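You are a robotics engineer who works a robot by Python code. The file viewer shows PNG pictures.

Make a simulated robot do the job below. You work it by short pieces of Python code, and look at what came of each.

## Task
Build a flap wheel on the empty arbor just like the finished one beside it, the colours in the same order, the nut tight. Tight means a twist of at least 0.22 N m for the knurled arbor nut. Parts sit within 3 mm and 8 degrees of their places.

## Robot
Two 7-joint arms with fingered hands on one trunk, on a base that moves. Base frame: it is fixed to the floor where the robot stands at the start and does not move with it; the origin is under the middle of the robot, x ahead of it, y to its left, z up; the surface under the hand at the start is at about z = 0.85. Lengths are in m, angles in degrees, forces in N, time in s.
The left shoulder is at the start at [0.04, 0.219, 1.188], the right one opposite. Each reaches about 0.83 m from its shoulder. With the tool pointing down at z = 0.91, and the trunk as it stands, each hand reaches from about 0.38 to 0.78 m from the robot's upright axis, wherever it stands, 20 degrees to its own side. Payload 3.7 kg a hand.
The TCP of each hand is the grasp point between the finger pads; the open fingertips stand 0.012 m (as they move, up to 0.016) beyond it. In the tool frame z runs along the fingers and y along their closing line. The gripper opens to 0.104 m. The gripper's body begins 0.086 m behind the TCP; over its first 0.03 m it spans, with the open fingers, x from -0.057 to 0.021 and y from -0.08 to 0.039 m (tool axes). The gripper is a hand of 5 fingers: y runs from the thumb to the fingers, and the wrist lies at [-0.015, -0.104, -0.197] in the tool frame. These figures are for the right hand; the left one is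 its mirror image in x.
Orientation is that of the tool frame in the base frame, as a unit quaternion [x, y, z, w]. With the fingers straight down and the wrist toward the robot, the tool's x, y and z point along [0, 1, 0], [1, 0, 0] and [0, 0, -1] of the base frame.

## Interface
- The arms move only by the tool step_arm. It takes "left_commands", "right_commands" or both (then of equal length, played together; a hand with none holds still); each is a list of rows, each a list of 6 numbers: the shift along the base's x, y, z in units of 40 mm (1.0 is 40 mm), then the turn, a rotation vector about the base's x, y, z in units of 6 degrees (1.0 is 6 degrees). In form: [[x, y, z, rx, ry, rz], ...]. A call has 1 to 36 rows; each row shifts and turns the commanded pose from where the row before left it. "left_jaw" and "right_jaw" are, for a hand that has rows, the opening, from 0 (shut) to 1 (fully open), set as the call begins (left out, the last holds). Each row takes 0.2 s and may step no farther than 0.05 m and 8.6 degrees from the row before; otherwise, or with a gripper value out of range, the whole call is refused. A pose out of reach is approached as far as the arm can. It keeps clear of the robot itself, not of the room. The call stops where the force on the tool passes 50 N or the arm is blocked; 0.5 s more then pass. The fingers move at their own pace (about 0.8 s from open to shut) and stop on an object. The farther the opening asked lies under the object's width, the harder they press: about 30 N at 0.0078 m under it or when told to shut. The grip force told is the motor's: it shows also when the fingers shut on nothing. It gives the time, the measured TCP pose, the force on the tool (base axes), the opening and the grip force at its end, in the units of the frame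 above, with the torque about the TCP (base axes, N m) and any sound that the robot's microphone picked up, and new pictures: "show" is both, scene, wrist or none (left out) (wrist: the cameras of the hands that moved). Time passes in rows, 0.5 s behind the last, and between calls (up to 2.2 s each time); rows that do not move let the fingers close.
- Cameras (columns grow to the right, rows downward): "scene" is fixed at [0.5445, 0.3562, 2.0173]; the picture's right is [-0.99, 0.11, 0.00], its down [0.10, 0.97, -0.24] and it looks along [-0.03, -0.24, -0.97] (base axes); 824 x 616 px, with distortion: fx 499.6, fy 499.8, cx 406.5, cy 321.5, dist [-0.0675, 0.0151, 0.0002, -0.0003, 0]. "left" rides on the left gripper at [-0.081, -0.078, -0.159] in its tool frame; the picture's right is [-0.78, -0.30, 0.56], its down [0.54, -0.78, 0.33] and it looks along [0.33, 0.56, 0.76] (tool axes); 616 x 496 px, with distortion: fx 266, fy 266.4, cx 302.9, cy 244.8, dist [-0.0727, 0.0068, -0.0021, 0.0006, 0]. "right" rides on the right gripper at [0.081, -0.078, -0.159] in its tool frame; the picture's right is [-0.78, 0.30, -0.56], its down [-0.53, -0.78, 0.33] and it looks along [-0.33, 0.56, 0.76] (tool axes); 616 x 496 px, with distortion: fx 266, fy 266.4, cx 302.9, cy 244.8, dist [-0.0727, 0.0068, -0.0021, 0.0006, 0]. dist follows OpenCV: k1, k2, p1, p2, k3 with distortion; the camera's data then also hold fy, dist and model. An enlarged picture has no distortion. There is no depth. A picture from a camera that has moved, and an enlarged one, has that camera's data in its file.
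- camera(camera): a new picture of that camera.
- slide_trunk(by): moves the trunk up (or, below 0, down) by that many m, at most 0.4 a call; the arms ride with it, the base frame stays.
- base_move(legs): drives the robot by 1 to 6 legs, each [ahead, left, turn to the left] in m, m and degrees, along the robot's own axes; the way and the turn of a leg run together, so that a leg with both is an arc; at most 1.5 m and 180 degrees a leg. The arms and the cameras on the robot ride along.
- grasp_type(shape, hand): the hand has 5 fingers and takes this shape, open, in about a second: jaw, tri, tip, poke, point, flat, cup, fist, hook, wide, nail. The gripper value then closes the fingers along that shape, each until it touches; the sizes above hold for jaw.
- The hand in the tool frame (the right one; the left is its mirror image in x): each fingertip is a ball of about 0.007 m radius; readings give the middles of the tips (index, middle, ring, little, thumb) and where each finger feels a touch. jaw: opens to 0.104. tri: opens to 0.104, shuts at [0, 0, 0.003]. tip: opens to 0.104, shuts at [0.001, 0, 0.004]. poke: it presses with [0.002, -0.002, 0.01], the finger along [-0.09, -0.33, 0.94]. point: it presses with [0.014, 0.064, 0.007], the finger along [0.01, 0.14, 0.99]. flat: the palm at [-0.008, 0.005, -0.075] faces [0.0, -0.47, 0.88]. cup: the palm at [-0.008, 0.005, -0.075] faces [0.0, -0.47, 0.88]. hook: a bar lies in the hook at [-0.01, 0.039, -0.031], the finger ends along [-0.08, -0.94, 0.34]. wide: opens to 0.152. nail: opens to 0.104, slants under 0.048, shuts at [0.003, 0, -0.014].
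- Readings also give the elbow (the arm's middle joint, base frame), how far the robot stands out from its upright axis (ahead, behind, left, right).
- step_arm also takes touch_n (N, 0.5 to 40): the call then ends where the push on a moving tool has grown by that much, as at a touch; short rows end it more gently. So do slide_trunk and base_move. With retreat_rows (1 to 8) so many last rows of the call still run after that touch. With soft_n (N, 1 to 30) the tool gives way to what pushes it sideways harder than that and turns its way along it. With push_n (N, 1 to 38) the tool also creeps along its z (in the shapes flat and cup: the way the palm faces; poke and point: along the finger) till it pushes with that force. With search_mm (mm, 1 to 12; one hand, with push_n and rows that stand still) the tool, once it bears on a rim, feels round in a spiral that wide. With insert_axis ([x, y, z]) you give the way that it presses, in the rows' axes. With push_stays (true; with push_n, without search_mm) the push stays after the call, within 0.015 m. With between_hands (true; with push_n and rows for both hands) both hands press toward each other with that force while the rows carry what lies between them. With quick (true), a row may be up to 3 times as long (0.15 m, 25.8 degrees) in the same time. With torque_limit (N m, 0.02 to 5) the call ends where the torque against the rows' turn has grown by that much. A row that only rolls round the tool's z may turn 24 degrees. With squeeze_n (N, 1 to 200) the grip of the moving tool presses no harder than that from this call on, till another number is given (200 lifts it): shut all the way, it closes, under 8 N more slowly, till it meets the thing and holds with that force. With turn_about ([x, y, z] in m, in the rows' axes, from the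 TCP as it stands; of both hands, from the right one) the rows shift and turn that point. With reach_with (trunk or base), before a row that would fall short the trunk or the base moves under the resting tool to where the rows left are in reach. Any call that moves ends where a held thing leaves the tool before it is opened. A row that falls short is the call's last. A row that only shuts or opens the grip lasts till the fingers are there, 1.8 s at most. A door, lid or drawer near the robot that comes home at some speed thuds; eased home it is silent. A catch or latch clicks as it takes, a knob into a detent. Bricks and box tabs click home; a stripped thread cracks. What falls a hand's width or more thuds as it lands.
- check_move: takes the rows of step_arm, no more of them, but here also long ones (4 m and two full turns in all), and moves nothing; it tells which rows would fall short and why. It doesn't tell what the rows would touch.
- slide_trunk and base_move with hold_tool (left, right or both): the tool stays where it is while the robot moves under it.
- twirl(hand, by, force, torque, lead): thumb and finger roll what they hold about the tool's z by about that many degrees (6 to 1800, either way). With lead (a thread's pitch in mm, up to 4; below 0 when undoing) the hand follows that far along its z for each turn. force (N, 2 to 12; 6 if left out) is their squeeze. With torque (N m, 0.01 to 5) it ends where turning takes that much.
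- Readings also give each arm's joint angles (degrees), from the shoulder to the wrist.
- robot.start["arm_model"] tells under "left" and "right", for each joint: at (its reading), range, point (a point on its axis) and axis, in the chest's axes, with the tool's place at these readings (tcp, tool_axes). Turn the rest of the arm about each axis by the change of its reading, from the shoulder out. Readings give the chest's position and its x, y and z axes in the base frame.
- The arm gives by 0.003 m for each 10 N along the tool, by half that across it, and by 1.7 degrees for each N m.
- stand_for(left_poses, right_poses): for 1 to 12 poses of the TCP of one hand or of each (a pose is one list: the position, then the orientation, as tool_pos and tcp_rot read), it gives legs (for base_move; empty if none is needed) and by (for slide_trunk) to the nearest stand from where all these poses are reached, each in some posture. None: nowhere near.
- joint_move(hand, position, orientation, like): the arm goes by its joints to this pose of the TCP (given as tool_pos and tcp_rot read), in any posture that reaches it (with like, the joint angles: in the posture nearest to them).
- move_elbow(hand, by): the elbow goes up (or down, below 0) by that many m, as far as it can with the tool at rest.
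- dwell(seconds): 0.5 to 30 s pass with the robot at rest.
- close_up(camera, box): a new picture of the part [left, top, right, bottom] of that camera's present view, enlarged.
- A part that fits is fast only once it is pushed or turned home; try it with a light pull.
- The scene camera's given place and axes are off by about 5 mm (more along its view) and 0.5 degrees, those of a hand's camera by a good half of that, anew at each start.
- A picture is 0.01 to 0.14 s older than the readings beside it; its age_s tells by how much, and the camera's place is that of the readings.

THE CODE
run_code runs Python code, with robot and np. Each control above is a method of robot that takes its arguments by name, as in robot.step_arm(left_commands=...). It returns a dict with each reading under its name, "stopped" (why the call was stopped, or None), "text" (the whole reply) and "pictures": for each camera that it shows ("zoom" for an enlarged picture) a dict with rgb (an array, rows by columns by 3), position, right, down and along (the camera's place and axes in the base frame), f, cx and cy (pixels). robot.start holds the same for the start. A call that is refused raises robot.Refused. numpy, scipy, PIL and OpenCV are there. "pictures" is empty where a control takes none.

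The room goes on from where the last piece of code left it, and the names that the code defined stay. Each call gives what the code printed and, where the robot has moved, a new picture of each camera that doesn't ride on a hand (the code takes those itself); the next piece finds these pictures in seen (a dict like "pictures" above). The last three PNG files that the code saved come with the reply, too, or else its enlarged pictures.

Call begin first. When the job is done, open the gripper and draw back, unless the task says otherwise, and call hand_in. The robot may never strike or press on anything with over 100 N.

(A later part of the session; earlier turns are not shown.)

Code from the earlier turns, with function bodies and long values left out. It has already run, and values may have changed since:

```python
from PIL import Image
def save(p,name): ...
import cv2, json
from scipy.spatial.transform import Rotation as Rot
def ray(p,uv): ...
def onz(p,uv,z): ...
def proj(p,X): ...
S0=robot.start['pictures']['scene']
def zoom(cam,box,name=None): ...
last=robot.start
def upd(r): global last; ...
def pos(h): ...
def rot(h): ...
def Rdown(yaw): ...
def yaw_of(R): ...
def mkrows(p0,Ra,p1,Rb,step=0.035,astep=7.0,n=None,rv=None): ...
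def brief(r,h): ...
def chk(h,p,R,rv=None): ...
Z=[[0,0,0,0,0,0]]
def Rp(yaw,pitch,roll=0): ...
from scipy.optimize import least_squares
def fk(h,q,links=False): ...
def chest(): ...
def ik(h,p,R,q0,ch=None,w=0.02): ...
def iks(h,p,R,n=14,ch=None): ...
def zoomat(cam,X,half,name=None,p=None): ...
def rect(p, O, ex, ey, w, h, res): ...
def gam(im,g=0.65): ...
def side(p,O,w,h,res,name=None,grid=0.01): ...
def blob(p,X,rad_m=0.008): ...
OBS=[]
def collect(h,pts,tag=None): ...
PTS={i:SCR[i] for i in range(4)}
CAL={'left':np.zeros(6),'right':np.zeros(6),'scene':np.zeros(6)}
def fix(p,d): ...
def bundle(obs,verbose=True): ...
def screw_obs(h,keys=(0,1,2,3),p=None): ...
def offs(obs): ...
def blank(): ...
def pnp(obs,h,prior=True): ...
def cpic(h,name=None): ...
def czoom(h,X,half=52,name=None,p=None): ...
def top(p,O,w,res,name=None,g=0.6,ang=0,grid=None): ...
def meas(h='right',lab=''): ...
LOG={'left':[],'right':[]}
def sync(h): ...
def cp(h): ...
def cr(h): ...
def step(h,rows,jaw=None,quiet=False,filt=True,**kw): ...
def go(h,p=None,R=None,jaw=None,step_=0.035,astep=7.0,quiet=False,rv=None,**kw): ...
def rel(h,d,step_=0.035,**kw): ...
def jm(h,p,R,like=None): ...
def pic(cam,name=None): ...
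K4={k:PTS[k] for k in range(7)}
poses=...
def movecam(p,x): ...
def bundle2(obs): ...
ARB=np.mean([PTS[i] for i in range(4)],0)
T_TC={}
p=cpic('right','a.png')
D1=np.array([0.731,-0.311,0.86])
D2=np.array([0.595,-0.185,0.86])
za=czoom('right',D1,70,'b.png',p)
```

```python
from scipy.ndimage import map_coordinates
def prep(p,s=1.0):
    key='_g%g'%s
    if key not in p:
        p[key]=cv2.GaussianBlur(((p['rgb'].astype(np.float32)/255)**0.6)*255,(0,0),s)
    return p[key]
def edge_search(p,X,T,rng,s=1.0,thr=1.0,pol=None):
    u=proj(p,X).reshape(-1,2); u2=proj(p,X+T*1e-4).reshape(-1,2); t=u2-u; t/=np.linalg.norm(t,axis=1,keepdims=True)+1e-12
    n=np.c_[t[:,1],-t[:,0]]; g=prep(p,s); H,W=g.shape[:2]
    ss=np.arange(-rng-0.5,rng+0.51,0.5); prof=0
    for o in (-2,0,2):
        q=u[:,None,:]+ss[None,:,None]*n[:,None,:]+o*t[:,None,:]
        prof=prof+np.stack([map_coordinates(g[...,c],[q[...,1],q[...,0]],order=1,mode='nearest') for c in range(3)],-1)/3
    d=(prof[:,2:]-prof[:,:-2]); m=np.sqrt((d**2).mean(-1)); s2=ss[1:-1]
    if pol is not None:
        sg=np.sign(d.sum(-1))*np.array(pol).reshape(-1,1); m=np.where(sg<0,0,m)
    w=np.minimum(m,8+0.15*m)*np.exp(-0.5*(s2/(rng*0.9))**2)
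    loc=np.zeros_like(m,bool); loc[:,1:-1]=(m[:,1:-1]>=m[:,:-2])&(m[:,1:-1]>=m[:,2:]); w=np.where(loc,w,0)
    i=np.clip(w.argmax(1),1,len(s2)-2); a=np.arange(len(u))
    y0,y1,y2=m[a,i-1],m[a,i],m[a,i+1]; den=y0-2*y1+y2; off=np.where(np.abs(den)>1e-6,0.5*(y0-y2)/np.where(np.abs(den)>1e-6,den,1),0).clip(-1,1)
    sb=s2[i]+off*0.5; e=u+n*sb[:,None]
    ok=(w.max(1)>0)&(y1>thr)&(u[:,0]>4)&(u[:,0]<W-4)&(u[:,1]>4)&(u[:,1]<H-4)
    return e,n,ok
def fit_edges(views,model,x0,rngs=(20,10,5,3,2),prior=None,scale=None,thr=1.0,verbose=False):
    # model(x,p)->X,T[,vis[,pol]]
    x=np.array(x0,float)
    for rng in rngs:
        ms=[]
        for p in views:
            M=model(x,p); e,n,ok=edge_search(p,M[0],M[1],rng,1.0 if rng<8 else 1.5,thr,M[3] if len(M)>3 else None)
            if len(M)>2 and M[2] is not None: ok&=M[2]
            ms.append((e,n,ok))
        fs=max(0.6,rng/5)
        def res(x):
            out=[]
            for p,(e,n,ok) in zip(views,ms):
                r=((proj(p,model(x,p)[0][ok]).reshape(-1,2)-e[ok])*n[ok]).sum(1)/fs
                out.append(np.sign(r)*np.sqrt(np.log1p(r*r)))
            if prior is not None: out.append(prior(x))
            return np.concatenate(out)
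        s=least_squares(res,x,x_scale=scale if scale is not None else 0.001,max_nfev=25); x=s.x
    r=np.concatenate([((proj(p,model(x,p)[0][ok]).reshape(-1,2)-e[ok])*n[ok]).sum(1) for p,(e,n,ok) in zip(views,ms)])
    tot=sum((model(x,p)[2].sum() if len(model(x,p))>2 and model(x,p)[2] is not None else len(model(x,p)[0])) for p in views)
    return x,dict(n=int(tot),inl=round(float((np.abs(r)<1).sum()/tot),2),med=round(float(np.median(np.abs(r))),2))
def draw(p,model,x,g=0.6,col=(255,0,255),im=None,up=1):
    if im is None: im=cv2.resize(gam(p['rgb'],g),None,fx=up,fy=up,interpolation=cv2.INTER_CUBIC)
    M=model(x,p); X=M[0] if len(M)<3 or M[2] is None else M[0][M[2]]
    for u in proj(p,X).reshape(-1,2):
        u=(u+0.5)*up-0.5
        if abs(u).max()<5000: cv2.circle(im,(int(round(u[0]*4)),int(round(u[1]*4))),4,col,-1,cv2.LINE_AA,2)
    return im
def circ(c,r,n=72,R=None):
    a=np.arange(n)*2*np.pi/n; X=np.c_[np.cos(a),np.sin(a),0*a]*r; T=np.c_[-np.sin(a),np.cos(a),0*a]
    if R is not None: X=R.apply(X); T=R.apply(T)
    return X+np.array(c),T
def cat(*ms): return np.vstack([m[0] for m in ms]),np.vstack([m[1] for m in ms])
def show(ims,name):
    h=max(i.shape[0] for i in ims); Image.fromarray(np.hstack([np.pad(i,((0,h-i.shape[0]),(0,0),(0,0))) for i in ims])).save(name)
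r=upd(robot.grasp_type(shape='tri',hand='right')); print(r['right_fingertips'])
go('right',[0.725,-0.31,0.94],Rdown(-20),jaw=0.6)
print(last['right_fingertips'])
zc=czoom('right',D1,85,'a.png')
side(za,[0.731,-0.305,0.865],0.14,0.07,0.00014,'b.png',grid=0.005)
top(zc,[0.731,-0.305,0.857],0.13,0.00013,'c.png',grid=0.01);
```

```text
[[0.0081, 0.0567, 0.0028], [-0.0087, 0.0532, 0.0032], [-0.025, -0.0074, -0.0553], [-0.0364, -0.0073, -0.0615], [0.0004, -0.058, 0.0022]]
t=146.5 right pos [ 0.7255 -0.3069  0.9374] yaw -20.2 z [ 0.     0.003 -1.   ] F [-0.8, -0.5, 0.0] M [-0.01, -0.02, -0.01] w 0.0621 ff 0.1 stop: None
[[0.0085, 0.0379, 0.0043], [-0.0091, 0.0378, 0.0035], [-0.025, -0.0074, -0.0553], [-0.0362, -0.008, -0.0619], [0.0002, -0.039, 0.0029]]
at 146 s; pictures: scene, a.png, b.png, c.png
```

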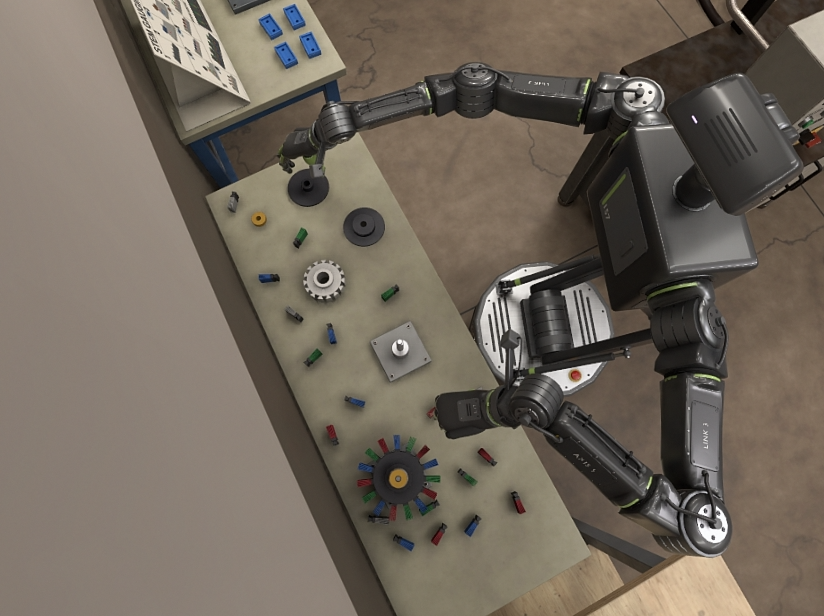

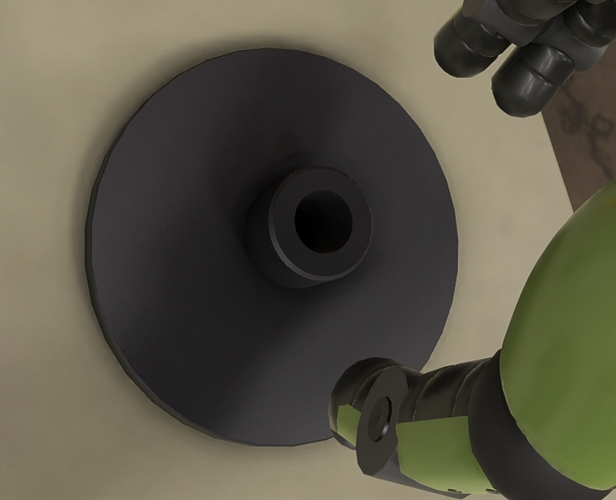

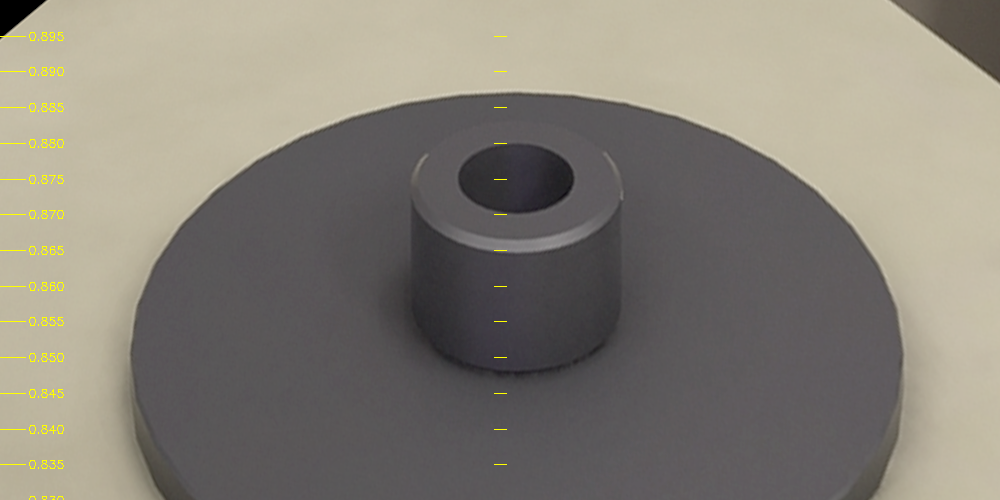

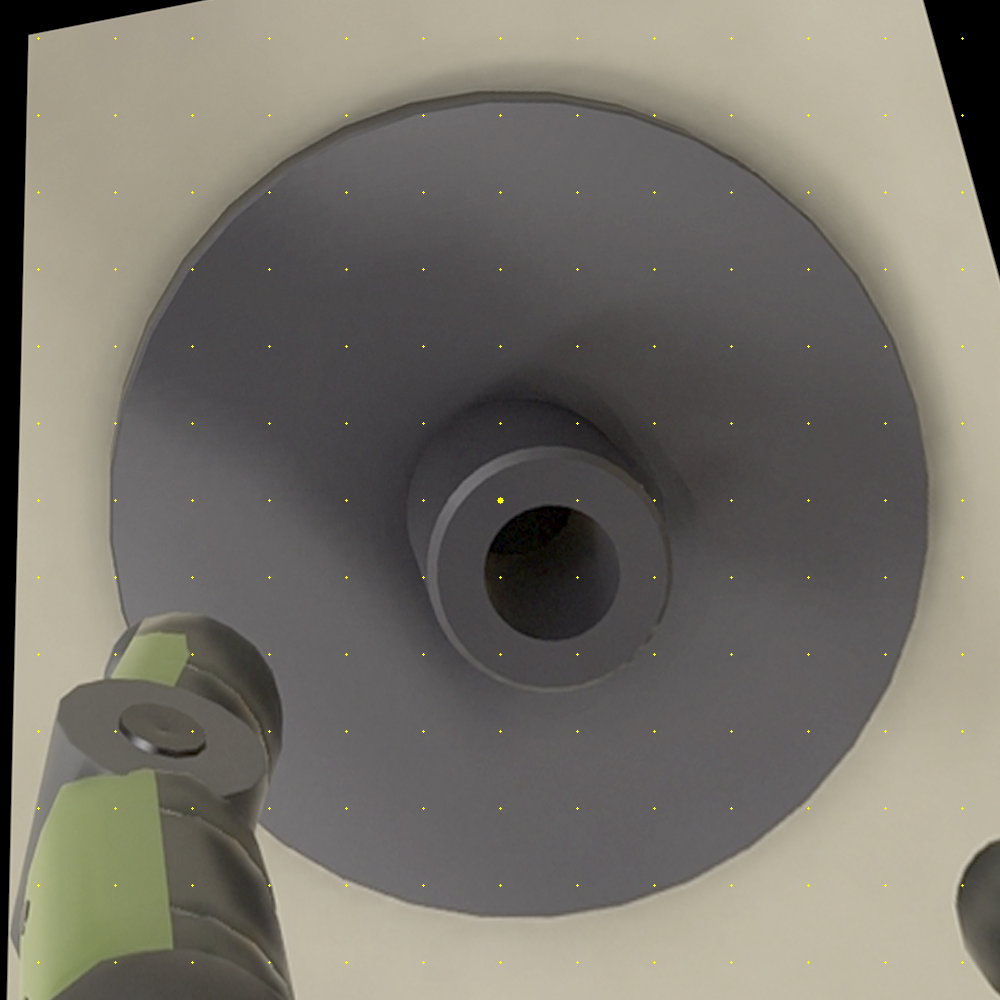

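```python
def disc_sil(c,r,z0,z1,p,n=96,R=None):
    # silhouette of a cylinder: far top edge, near bottom edge; c=(x,y)
    Xt,T=circ([c[0],c[1],z1],r,n); Xb,_=circ([c[0],c[1],z0],r,n)
    nrm=(Xt-[c[0],c[1],z1])/r; v=p['position']-Xt; v/=np.linalg.norm(v,axis=1,keepdims=True); near=(nrm*v).sum(1)>0
    return np.where(near[:,None],Xb,Xt),T
def m_d1(x,p):
    return cat(disc_sil(x[:2],x[3],x[2],x[2]+x[6],p),circ([x[0],x[1],x[4]],x[5],40))
x,info=fit_edges([za,zc],m_d1,[0.7335,-0.3065,0.852,0.0533,0.877,0.0083,0.005],rngs=(14,8,5,3,2,2))
print(x*1000,info); show([draw(za,m_d1,x),draw(zc,m_d1,x)],'a.png'); XD1=x
```

```text
[ 733.9486 -307.0753  849.9328   53.9187  873.1939    8.1928    4.5725] {'n': 272, 'inl': 0.78, 'med': 0.34}
at 146 s; pictures: a.png
```

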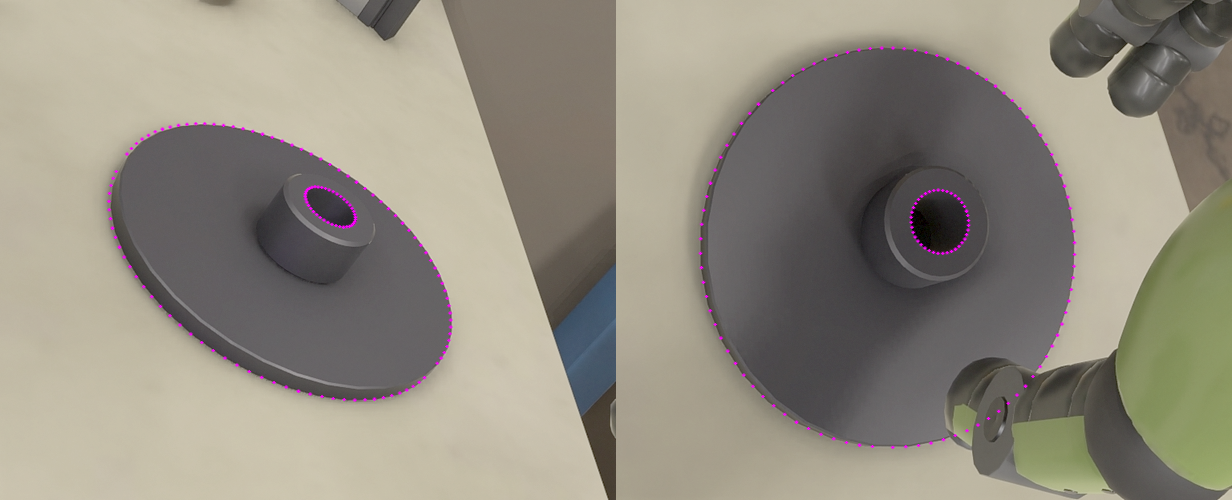

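```python
R=Rdown(-20); tgt=np.array([XD1[0],XD1[1],0.870])
go('right',tgt+[0,0,0.035],R,jaw=0.48)
r=go('right',tgt,R,step_=0.01,touch_n=5)
zc=czoom('right',[XD1[0],XD1[1],0.865],85,'a.png')
print(last['right_fingertips'])
```

```text
t=147.9 right pos [ 0.7343 -0.3073  0.9064] yaw -20.2 z [ 0.     0.003 -1.   ] F [0.0, -0.1, -1.0] M [0.0, -0.01, 0.0] w 0.0493 ff 0.0 stop: None
t=149.9 right pos [ 0.7348 -0.306   0.8708] yaw -20.0 z [ 0.002  0.004 -1.   ] F [-0.3, -0.5, -0.4] M [0.01, 0.04, 0.0] w 0.0493 ff 0.0 stop: None
[[0.0084, 0.0325, 0.0039], [-0.0089, 0.0325, 0.0041], [-0.025, -0.0074, -0.0553], [-0.0362, -0.008, -0.0619], [-0.0003, -0.0322, 0.0024]]
at 150 s; pictures: scene, a.png
```

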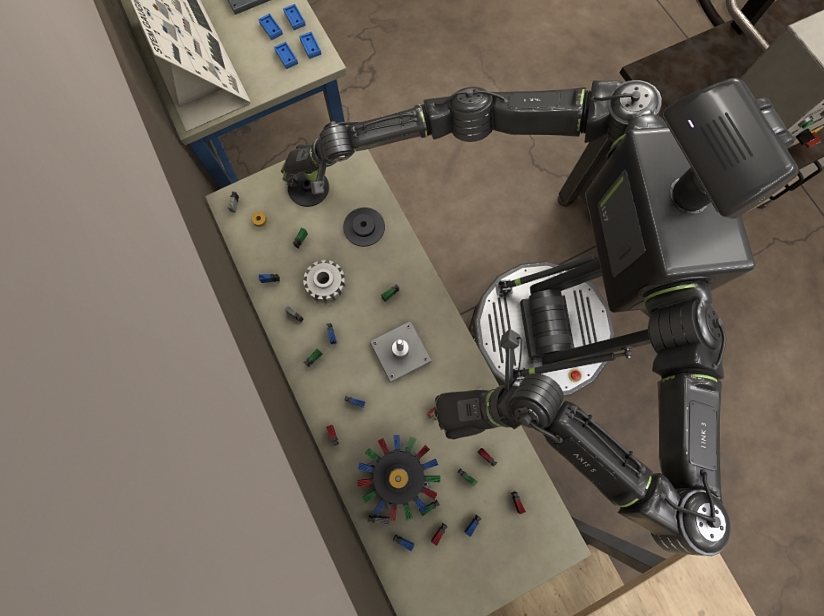

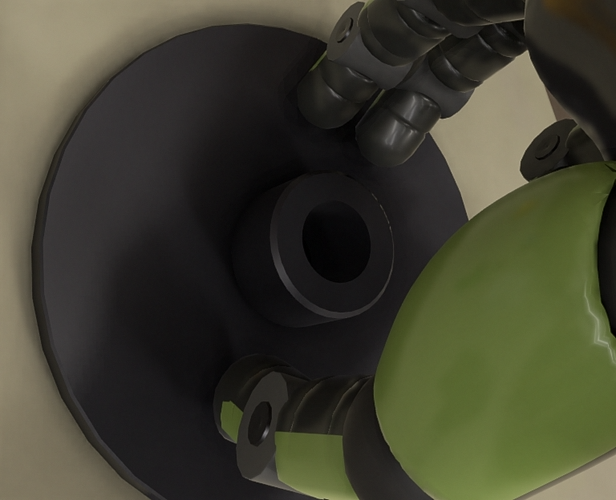

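```python
rel('right',[0,0,-0.001],quiet=True)
r=step('right',Z*6,jaw=0.0,squeeze_n=20); print(r['text'])
r=rel('right',[0,0,0.04],step_=0.008); r=step('right',Z*5); print(r['right_mean force'],r['right_fingertips'])
def toolcam(p,h):
    # the same picture with its camera placed in the tool frame
    q=dict(p); t,R=T_TC[h]; M=R.as_matrix(); q['position']=t; q['right'],q['down'],q['along']=M[:,0],M[:,1],M[:,2]; return q
FL=Rot.from_euler('x',180,degrees=True)
def posed(X,T,t,rv):
    R=Rot.from_rotvec(rv); return R.apply(X)+t,R.apply(T)
zc=czoom('right',cp('right')+[0,0,-0.01],100,'a.png'); tc=toolcam(zc,'right')
def cyl_sil(r,z0,z1,t,R,p,n=96):
    Xt,T=circ([0,0,z1],r,n); Xb,_=circ([0,0,z0],r,n); nrm=R.apply((Xt-[0,0,z1])/r)
    Xt=R.apply(Xt)+t; Xb=R.apply(Xb)+t; near=(nrm*(p['position']-Xt)).sum(1)>0
    return np.where(near[:,None],Xb,Xt),R.apply(T)
def m_d1h(x,p):
    R=Rot.from_rotvec([x[3],x[4],0])*FL; t=x[:3]
    X,T=circ([0,0,0.0232],0.0082,40)
    return cat(cyl_sil(0.0539,0,0.0046,t,R,p),(R.apply(X)+t,R.apply(T)))
x,info=fit_edges([tc],m_d1h,[0,0,0.02,0,0],rngs=(20,12,8,5,3,2,2)); print(x[:3]*1000,np.degrees(x[3:]),info); show([draw(tc,m_d1h,x)],'b.png'); XH=x
```

```text
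t=153.6 right pos [ 0.7342 -0.3062  0.8695] yaw -19.8 z [ 0.002  0.004 -1.   ] F [1.5, 1.0, -0.3] M [0.03, -0.01, 0.03] w 0.0204 ff 14.2 stop: None
t: 153.6
left_tool_pos: [0.4505, 0.3026, 1.0801]
left_tcp_rot: [0.707, 0.708, -0.003, -0.002]
left_force: [0.1, 0.1, 0.1]
left_mean force: [0.05, -0.02, -0.04]
left_moment: [0.0, 0.02, 0.02]
left_width: 0.0084
left_finger_force: 0.1
left_shape: tip
left_fingertips: [[-0.0005, 0.0118, 0.0044], [0.0089, -0.0046, -0.047], [0.0247, -0.007, -0.0554], [0.0361, -0.0079, -0.0616], [-0.0008, -0.0128, 0.003]]
left_joint angles: [125.4, 73.2, -110.9, 121.7, 77.6, -71.4, 50.7]
left_elbow: [0.134, 0.518, 1.2429]
right_tool_pos: [0.7342, -0.3062, 0.8695]
right_tcp_rot: [0.818, 0.575, 0.002, -0.001]
right_force: [1.5, 1.0, -0.3]
right_mean force: [0.15, 0.5, 0.0]
right_moment: [0.03, -0.01, 0.03]
right_width: 0.0204
right_finger_force: 14.2
right_shape: tri
right_fingertips: [[0.0086, 0.0156, 0.004], [-0.0087, 0.0192, 0.0045], [-0.0247, -0.0047, -0.0648], [-0.0373, -0.0058, -0.0706], [0.0001, -0.0192, 0.0035]]
right_touch: [[0.0047, 0.0131, 0.0048], [-0.0077, 0.0144, 0.0041], -, -, [-0.0007, -0.0141, 0.0031]]
right_joint angles: [74.3, 18.3, -69.1, 26.4, 49.4, -51.0, 34.5]
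right_elbow: [0.3386, -0.2995, 1.1088]
right joints allow a turn about the tool's z of: [10.0, -20.0]
trunk travel left (down, up): [-0.425, 0.047]
robot x, y, heading: [0.0007, 0.0016, 0.1]
stands out: [0.788, 0.327, 0.589, 0.373]
chest position: [0.0037, 0.0007, 1.1844]
chest axes: [[1.0, 0.0, -0.0032], [0.0, 1.0, -0.0007], [0.0032, 0.0007, 1.0]]
t=155.6 right pos [ 0.7336 -0.3074  0.9091] yaw -19.8 z [-0.001  0.004 -1.   ] F [0.1, -0.2, -4.7] M [0.05, 0.02, 0.03] w 0.019 ff 20.0 stop: None
t=156.7 right pos [ 0.7336 -0.3074  0.9093] yaw -19.8 z [-0.001  0.004 -1.   ] F [0.3, 0.1, -3.9] M [0.04, -0.02, 0.02] w 0.0188 ff 20.4 stop: None
[-0.28, 0.01, -4.6] [[0.0095, 0.0151, 0.0046], [-0.0087, 0.0192, 0.0045], [-0.0248, -0.0046, -0.0657], [-0.0373, -0.0058, -0.0706], [0.0006, -0.0184, 0.0032]]
[-3.2028  0.8662 20.2803] [0.8377 1.6471] {'n': 136, 'inl': 0.76, 'med': 0.22}
at 157 s; pictures: scene, a.png, b.png
```

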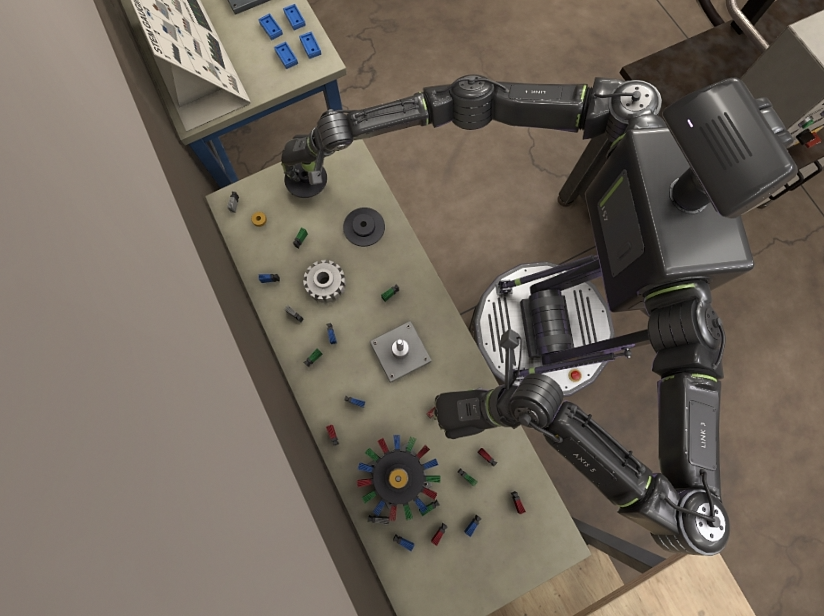

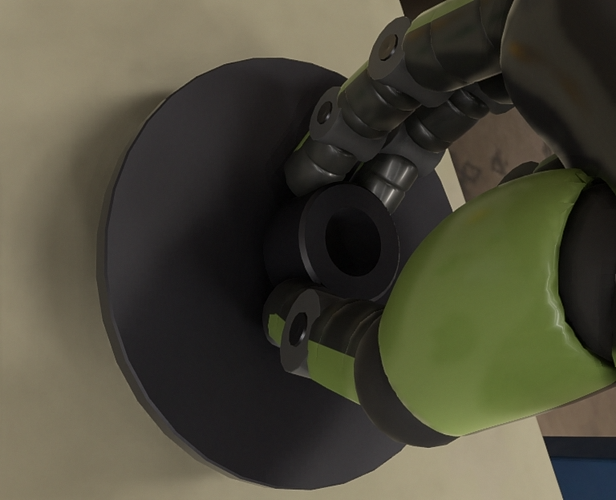

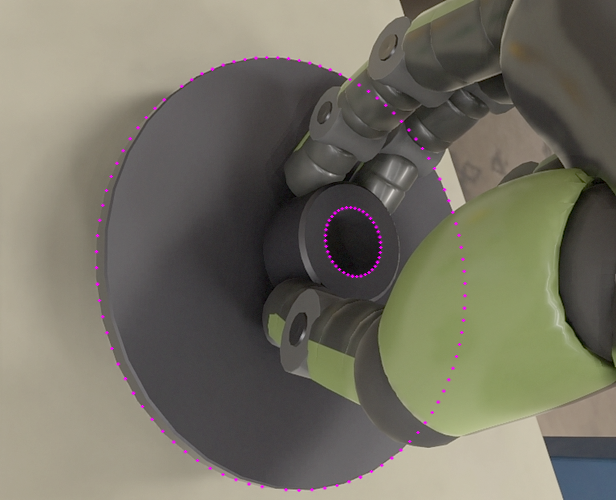

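```python
rel('right',[-0.02,0,0.11],step_=0.02,quiet=True)
R=Rdown(20); bot=np.array([ARB[0],ARB[1],0.985]); tgt=bot-R.apply(XH[:3])
go('right',[0.60,-0.1,1.02],Rdown(0),step_=0.025,quiet=True)
go('right',tgt+[0,0,0.01],R,step_=0.025)
sync('left')
LP,LR=[0.46,0.34,1.0],Rp(-5,55)
print(chk('left',LP,LR))
pl=cpic('left','a.png')
```

```text
t=163.8 right pos [0.5351 0.147  1.0143] yaw 19.8 z [ 0.005 -0.003 -1.   ] F [-0.1, -0.6, -4.8] M [0.03, 0.01, 0.0] w 0.0185 ff 19.7 stop: None
every row is in reach
left fingertips at the last pose, as now bent (base frame): [[0.47, 0.335, 1.007], [0.42, 0.35, 1.023], [0.413, 0.366, 1.025], [0.409, 0.378, 1.028], [0.455, 0.338, 0.987]]
at 164 s; pictures: scene, a.png
```

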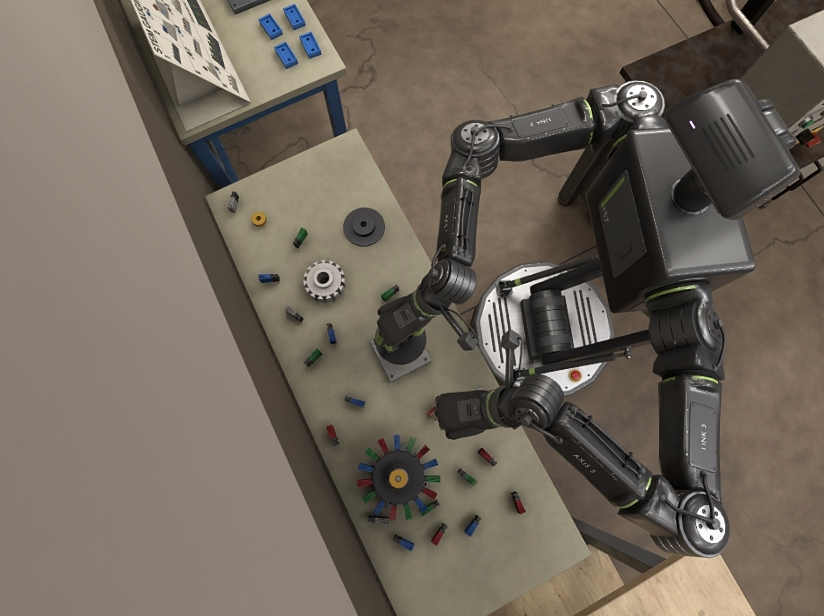

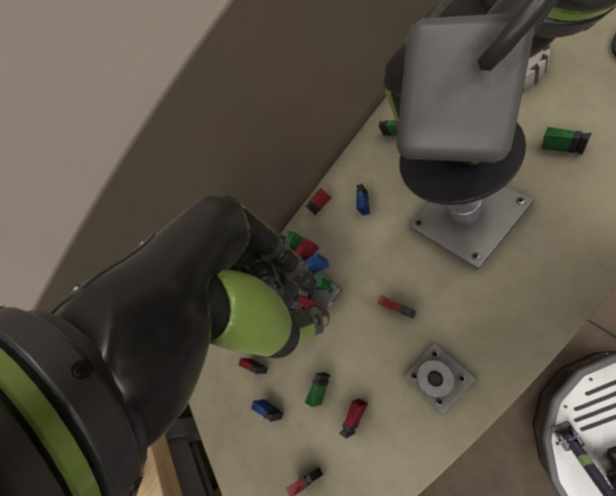

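```python
print(chk('left',[0.42,0.44,1.12],Rdown(95)))
go('left',[0.42,0.44,1.12],Rdown(0),quiet=True)
go('left',[0.42,0.44,1.12],Rdown(95))
pw=cpic('left','a.png'); print(last['left_elbow'])
for z in (0.5,0.7,0.9,1.1):
    X=onz(S0,(711,540),z); print(z,X,proj(pw,X))
```

```text
every row is in reach
left fingertips at the last pose, as now bent (base frame): [[0.42, 0.45, 1.116], [0.411, 0.433, 1.167], [0.395, 0.428, 1.175], [0.385, 0.426, 1.181], [0.421, 0.425, 1.117]]
t=169.7 left pos [0.4208 0.438  1.1183] yaw 95.2 z [-0.002  0.004 -1.   ] F [-0.3, 0.0, 0.3] M [0.01, 0.02, -0.02] w 0.0084 ff 0.1 stop: None
[0.1644, 0.4885, 1.3017]
0.5 [-0.3093  0.7317  0.5   ] [232.422  327.7743]
0.7 [-0.1967  0.6822  0.7   ] [211.1293 324.7102]
0.9 [-0.0842  0.6327  0.9   ] [175.9054 319.421 ]
1.1 [0.0283 0.5832 1.1   ] [107.4395 308.3199]
at 170 s; pictures: scene, a.png
```

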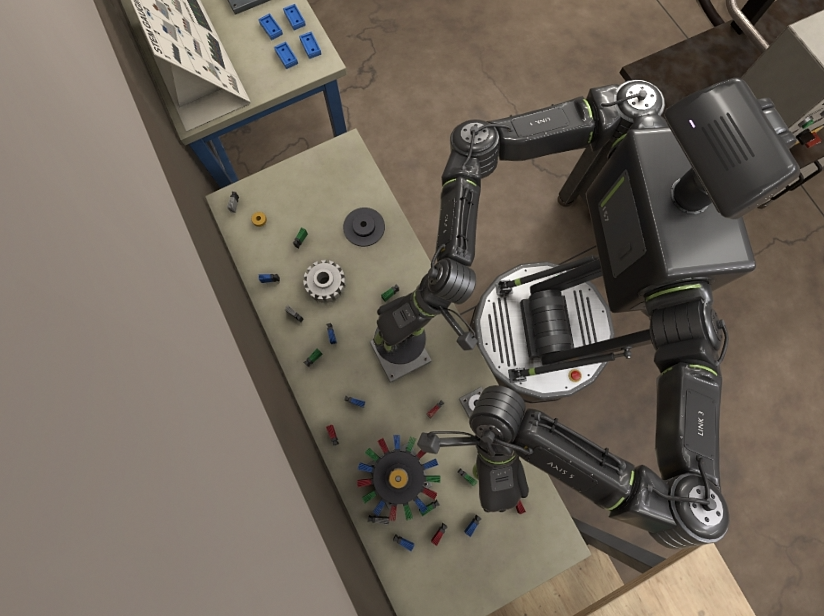

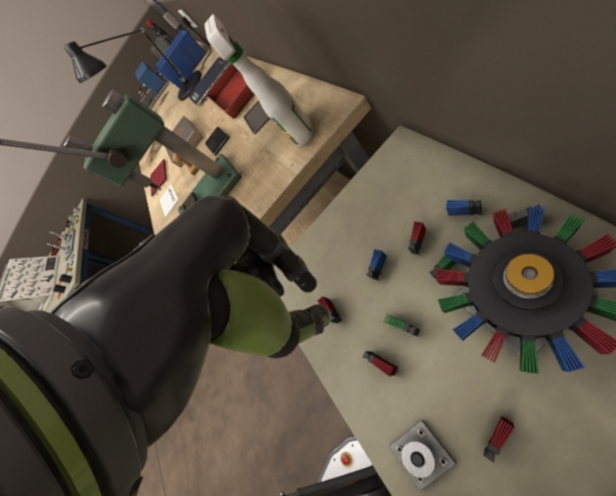

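```python
print(onz(pw,[(303,138),(215,182),(365,97)],0.88))
go('left',[0.44,0.40,1.10],Rdown(0),quiet=True)
go('left',[0.46,0.36,1.06],Rp(-5,35),quiet=True)
go('left',LP,LR); print(last['left_elbow'])
def locate(h,keys=(0,1,2,3,5,6),verbose=True,minel=0.3):
    # correction (shift of camera, turn about it) of this rest's given camera pose, from the screws
    p=cpic(h); obs=[]
    for k in keys:
        X=PTS[k]; u=proj(p,X); v=X-p['position']
        if np.dot(v,p['along'])<0.05 or not(20<u[0]<596 and 20<u[1]<476) or -v[2]/np.linalg.norm(v)<minel: continue
        z=czoom(h,X,52,None,p); b=blob(z,X)
        if b and 5<b[1]<32: obs.append((k,z,b[0]))
    def img(x): return np.array([(proj(movecam(z,x),PTS[k])-uv)*np.dot(PTS[k]-z['position'],z['along'])/z['f']*1000 for k,z,uv in obs]).reshape(-1,2)
    x=np.zeros(6)
    while obs:
        s=least_squares(lambda x:np.r_[img(x).ravel()/0.04,x[:3]/0.0006,x[3:]/0.0012],np.zeros(6),x_scale=0.001); x=s.x; e=np.linalg.norm(img(x),axis=1)
        if s.cost<14: break
        best=None
        for i in range(len(obs)):
            keep=obs; obs=keep[:i]+keep[i+1:]
            c=least_squares(lambda x:np.r_[img(x).ravel()/0.04,x[:3]/0.0006,x[3:]/0.0012],np.zeros(6),x_scale=0.001).cost; obs=keep
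            if best is None or c<best[0]: best=(c,i)
        obs.pop(best[1]); x=np.zeros(6)
    if verbose: print('locate',h,[o[0] for o in obs],(x[:3]*1000).round(2),np.degrees(x[3:]).round(2))
    return x,p
def toolpose(p,h):
    Rc=Rot.from_matrix(np.array([p['right'],p['down'],p['along']]).T); t,R=T_TC[h]; Rt=Rc*R.inv()
    return p['position']-Rt.apply(t),Rt
xl,pl=locate('left'); xr,pr=locate('right'); save(pl,'a.png')
C=np.array([ARB[0],ARB[1],0.985])
zl=movecam(czoom('left',C,110,'b.png',pl),xl); zr=movecam(czoom('right',C+[0,0,0.01],100,'c.png',pr),xr)
```

```text
[[0.3798 0.9178 0.88  ]
 [0.068  1.0166 0.88  ]
 [0.5434 0.9007 0.88  ]]
t=176.4 left pos [0.4622 0.3387 1.0003] yaw -5.3 z [ 0.818 -0.07  -0.57 ] F [0.0, 0.1, 0.7] M [0.0, 0.01, -0.01] w 0.0084 ff 0.0 stop: None
[0.0453, 0.5377, 1.1708]
locate left [3] [-0.11  0.53 -0.42] [0.03 0.03 0.03]
locate right [1, 2, 3] [ 0.49 -0.42 -0.22] [-0.01 -0.04  0.01]
at 176 s; pictures: scene, a.png, b.png, c.png
```

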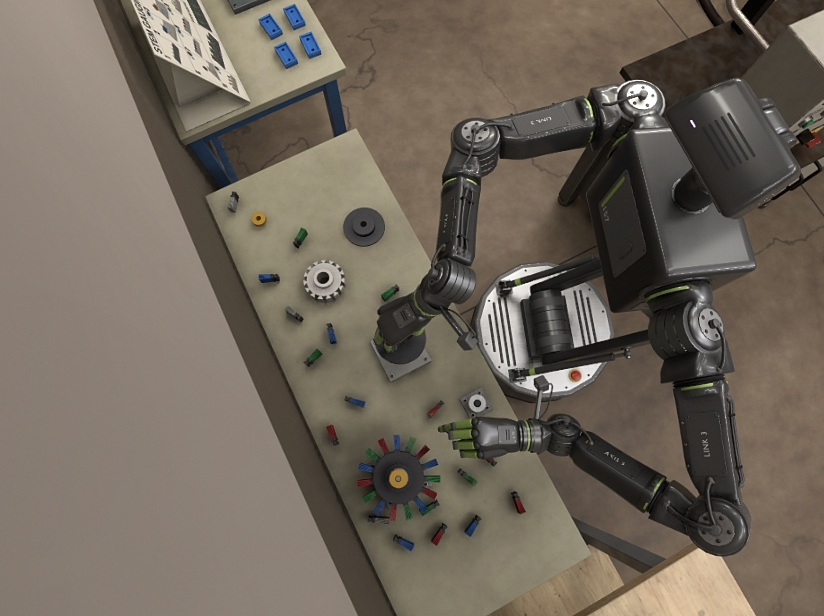

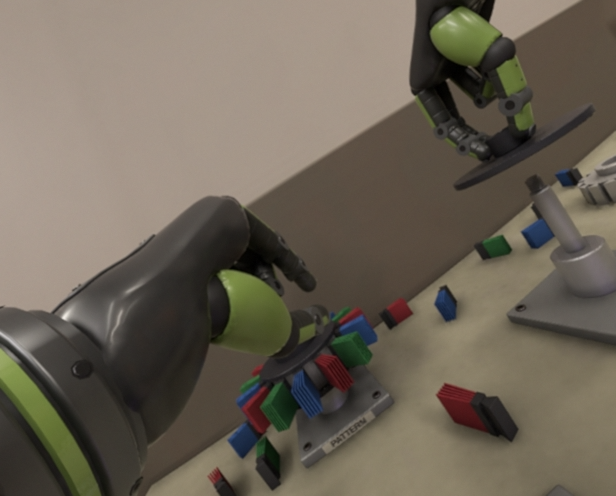

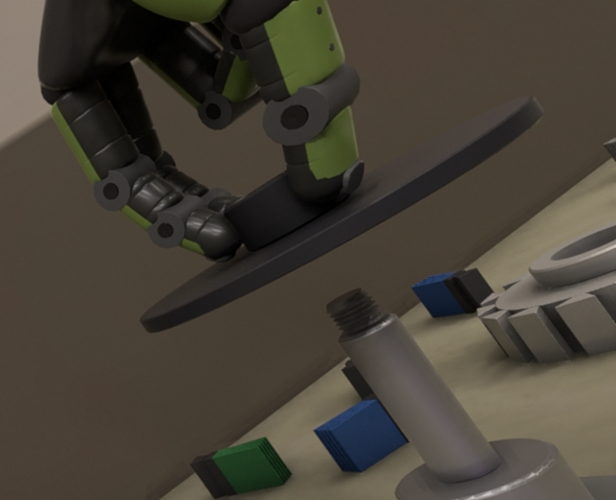

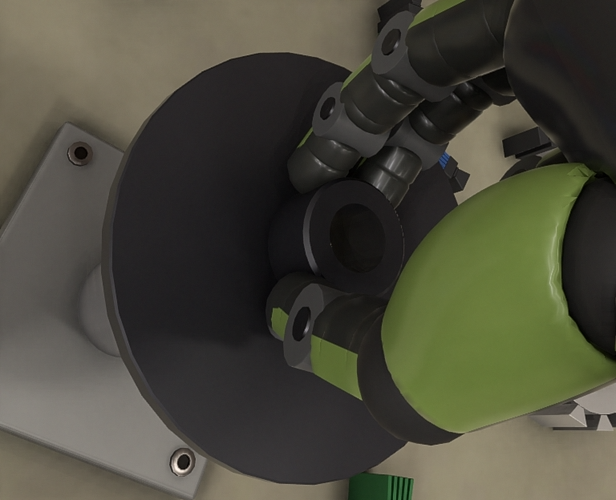

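```python
def m_d1w(x,p):
    R=Rot.from_rotvec([x[3],x[4],0]); t=x[:3]
    X,T=circ([0,0,0.0232],0.0082,40); M=cat(cyl_sil(0.0539,0,0.0046,t,R,p),(R.apply(X)+t,R.apply(T)))
    vis=np.ones(len(M[0]),bool)
    if p['position'][2]<1.1: vis[96:]=False
    return M[0],M[1],vis
def shaft_model(x,p,z0=0.90,z1=0.953,n=15):
    d=np.array([x[0],x[1],0])-p['position']; d[2]=0; d/=np.linalg.norm(d); ex=np.array([d[1],-d[0],0]); zs=np.linspace(z0,z1,n)
    X=np.vstack([np.c_[np.full(n,x[0]),np.full(n,x[1]),zs]+s*x[2]*ex for s in (1,-1)])
    return X,np.tile([0,0,1.],(2*n,1))
tp,tR=toolpose(zr,'right'); print('tool',tp,cp('right'))
x0=np.r_[tp+tR.apply(XH[:3]),0,0]
x,info=fit_edges([zl,zr],m_d1w,x0,rngs=(20,12,8,5,3,2,2)); print(x[:3]*1000,np.degrees(x[3:]),info,'arbor',ARB*1000)
xs,info=fit_edges([zl],shaft_model,[ARB[0],ARB[1],0.008],prior=lambda x:(x[:2]-ARB[:2])/0.003); print(xs*1000,info)
show([draw(zl,shaft_model,xs,im=draw(zl,m_d1w,x)),draw(zr,m_d1w,x)],'a.png')
side(zl,[ARB[0],ARB[1],0.975],0.14,0.09,0.00014,'b.png',grid=0.005);
```

```text
tool [0.534  0.1477 1.0149] [0.5359 0.1477 1.015 ]
[536.2754 144.268  995.0067] [ 0.8481 -0.466 ] {'n': 232, 'inl': 0.72, 'med': 0.27} arbor [538.0538 145.2835 863.7019]
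[538.1142 145.4056   7.9465] {'n': 30, 'inl': 0.9, 'med': 0.18}
at 176 s; pictures: a.png, b.png
```

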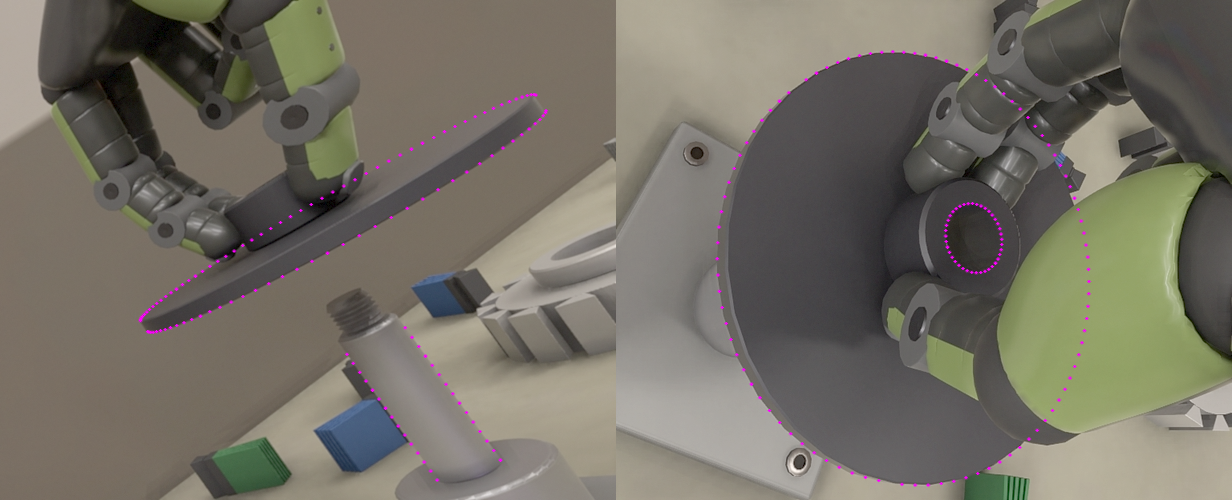

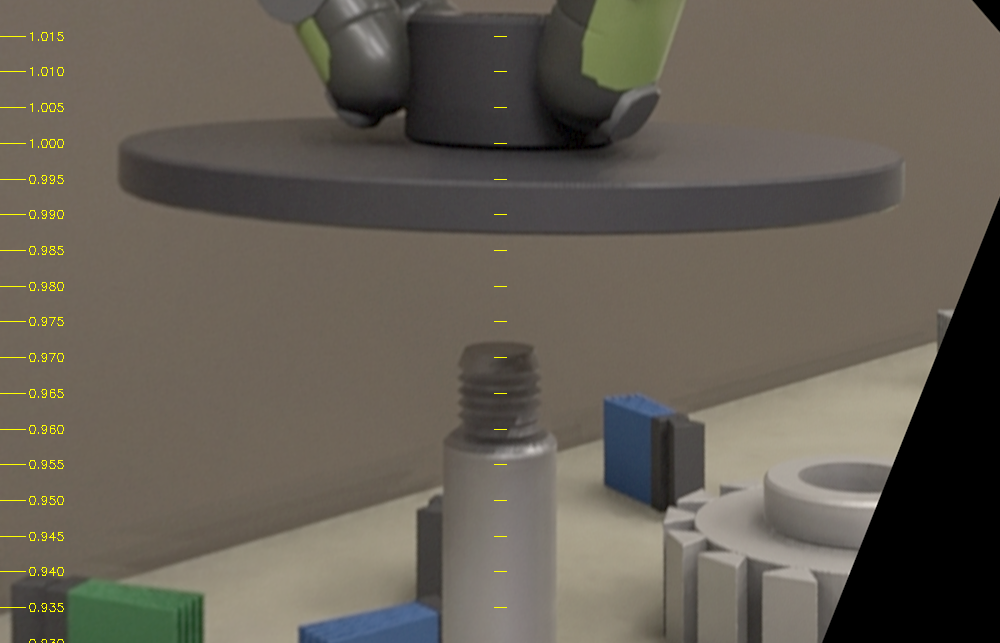

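```python
def correct(h,cur,want,rv=None,**kw):
    # move the held thing's point cur to want, turning it by rv (rad) about that point
    Rx=Rot.from_rotvec(rv if rv is not None else [0,0,0])
    p=np.array(want)+Rx.apply(cp(h)-np.array(cur))
    return go(h,p,Rx*cr(h),**kw)
def look2(model,x0,C,hl=110,hr=100):
    xl,pl=locate('left',verbose=False); xr,pr=locate('right',verbose=False)
    zl=movecam(czoom('left',C,hl,None,pl),xl); zr=movecam(czoom('right',np.array(C)+[0,0,0.01],hr,None,pr),xr)
    x,info=fit_edges([zl,zr],model,x0,rngs=(12,8,5,3,2,2)); print('at',x[:3]*1000,'off',(x[:2]-ARB[:2])*1000,'tilt',np.degrees(x[3:5]),info)
    show([draw(zl,model,x),draw(zr,model,x)],'a.png'); return x
correct('right',x[:3],[ARB[0],ARB[1],0.975],[-x[3],-x[4],0],step_=0.008)
x=look2(m_d1w,[ARB[0],ARB[1],0.975,0,0],[ARB[0],ARB[1],0.975])
```

```text
t=178.2 right pos [0.5361 0.1494 0.9945] yaw 19.8 z [-0.007 -0.017 -1.   ] F [-0.2, 1.0, -4.6] M [0.03, -0.02, -0.02] w 0.0201 ff 20.0 stop: None
at [538.1221 145.5422 975.7307] off [0.0682 0.2587] tilt [0.4678 0.3023] {'n': 232, 'inl': 0.72, 'med': 0.28}
at 178 s; pictures: scene, a.png
```

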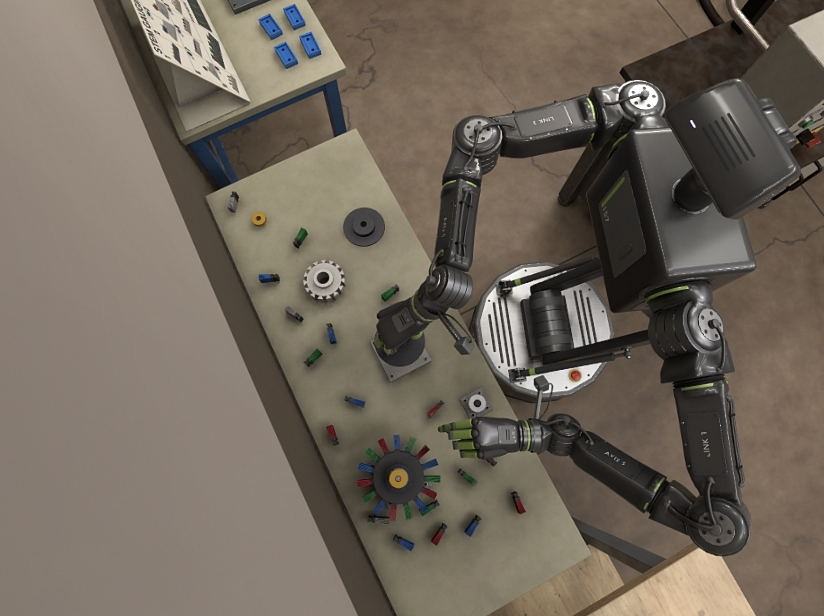

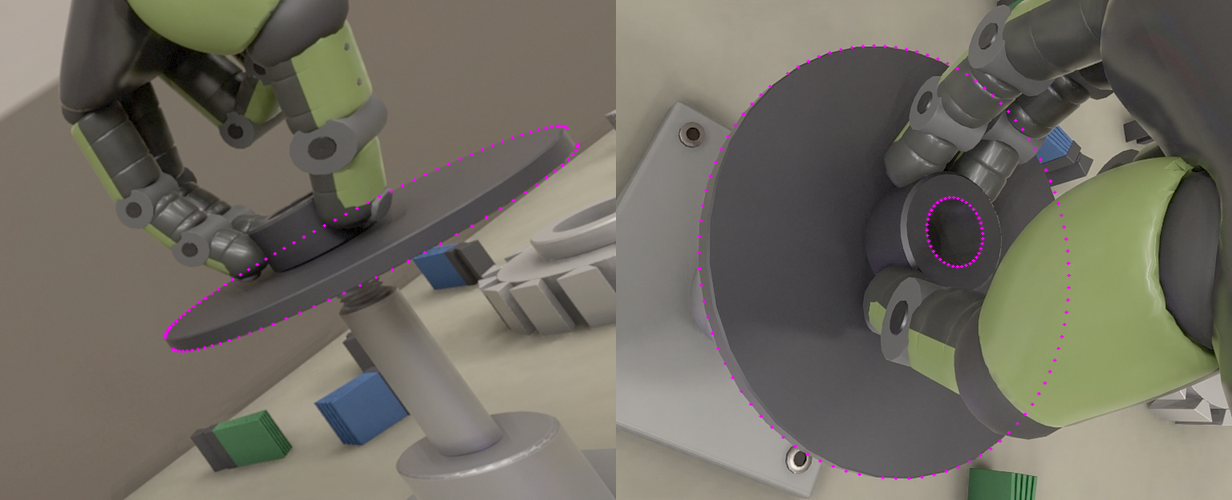

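```python
r=rel('right',[0,0,-0.03],step_=0.003,touch_n=4)
if not r['stopped']:
    r=rel('right',[0,0,-0.03],step_=0.004,touch_n=5)
zl=czoom('left',[ARB[0],ARB[1],0.95],130,'a.png')
```

```text
t=180.6 right pos [0.5378 0.1485 0.9651] yaw 19.9 z [-0.008 -0.014 -1.   ] F [-1.2, 1.5, -4.3] M [0.03, 0.01, -0.01] w 0.0192 ff 20.2 stop: None
t=182.7 right pos [0.5376 0.1496 0.934 ] yaw 19.9 z [-0.005 -0.018 -1.   ] F [-2.6, 2.1, -4.1] M [-0.04, 0.0, -0.01] w 0.0192 ff 20.5 stop: None
at 183 s; pictures: scene, a.png
```

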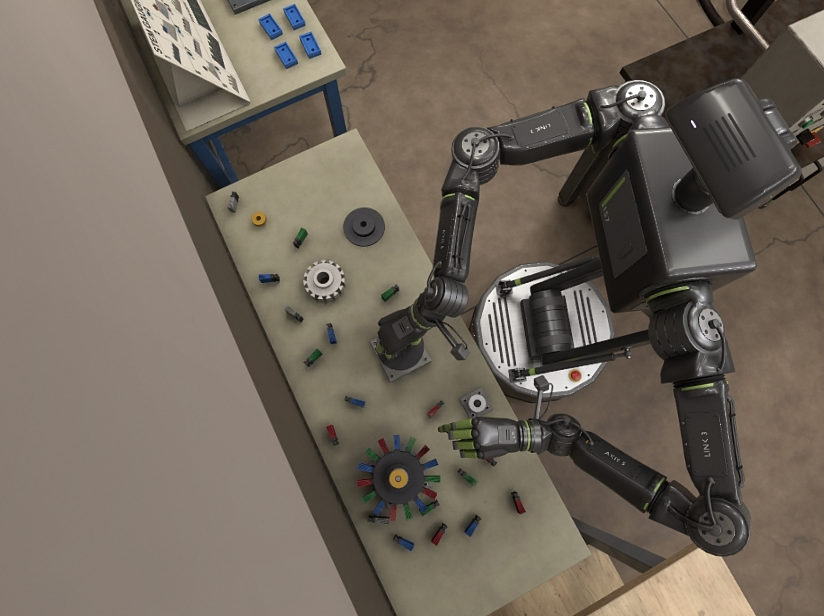

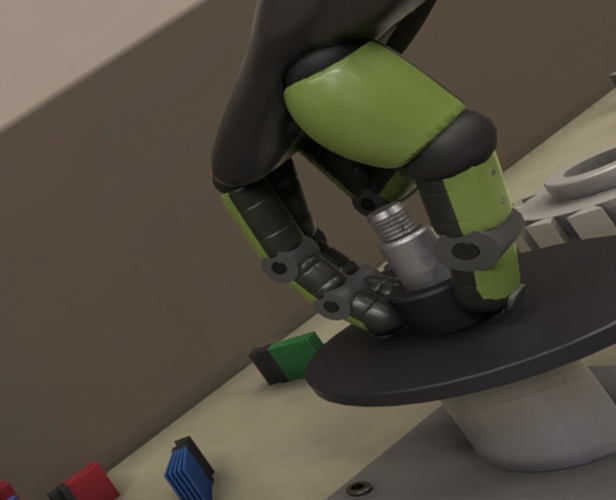

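```python
rel('right',[-0.0005,0.0004,0],quiet=True)
r=rel('right',[0,0,-0.02],step_=0.002,touch_n=5)
r=step('right',Z*4); print(r['right_mean force'])
zl=czoom('left',[ARB[0],ARB[1],0.93],130,'a.png')
```

```text
t=185.7 right pos [0.5364 0.1496 0.9215] yaw 19.8 z [-0.004 -0.017 -1.   ] F [-1.1, 3.3, -2.6] M [0.0, -0.06, -0.02] w 0.0182 ff 20.1 stop: stopped in row 10 (right hand): the force on the tool changed by as much as was asked; the commanded pose now lies on the row's line, as far along as the tool got
t=186.7 right pos [0.5364 0.1496 0.9214] yaw 19.8 z [-0.004 -0.017 -1.   ] F [-1.4, 2.5, -2.7] M [0.0, -0.02, -0.01] w 0.0185 ff 20.5 stop: None
[-1.25, 2.99, -2.43]
at 187 s; pictures: scene, a.png
```

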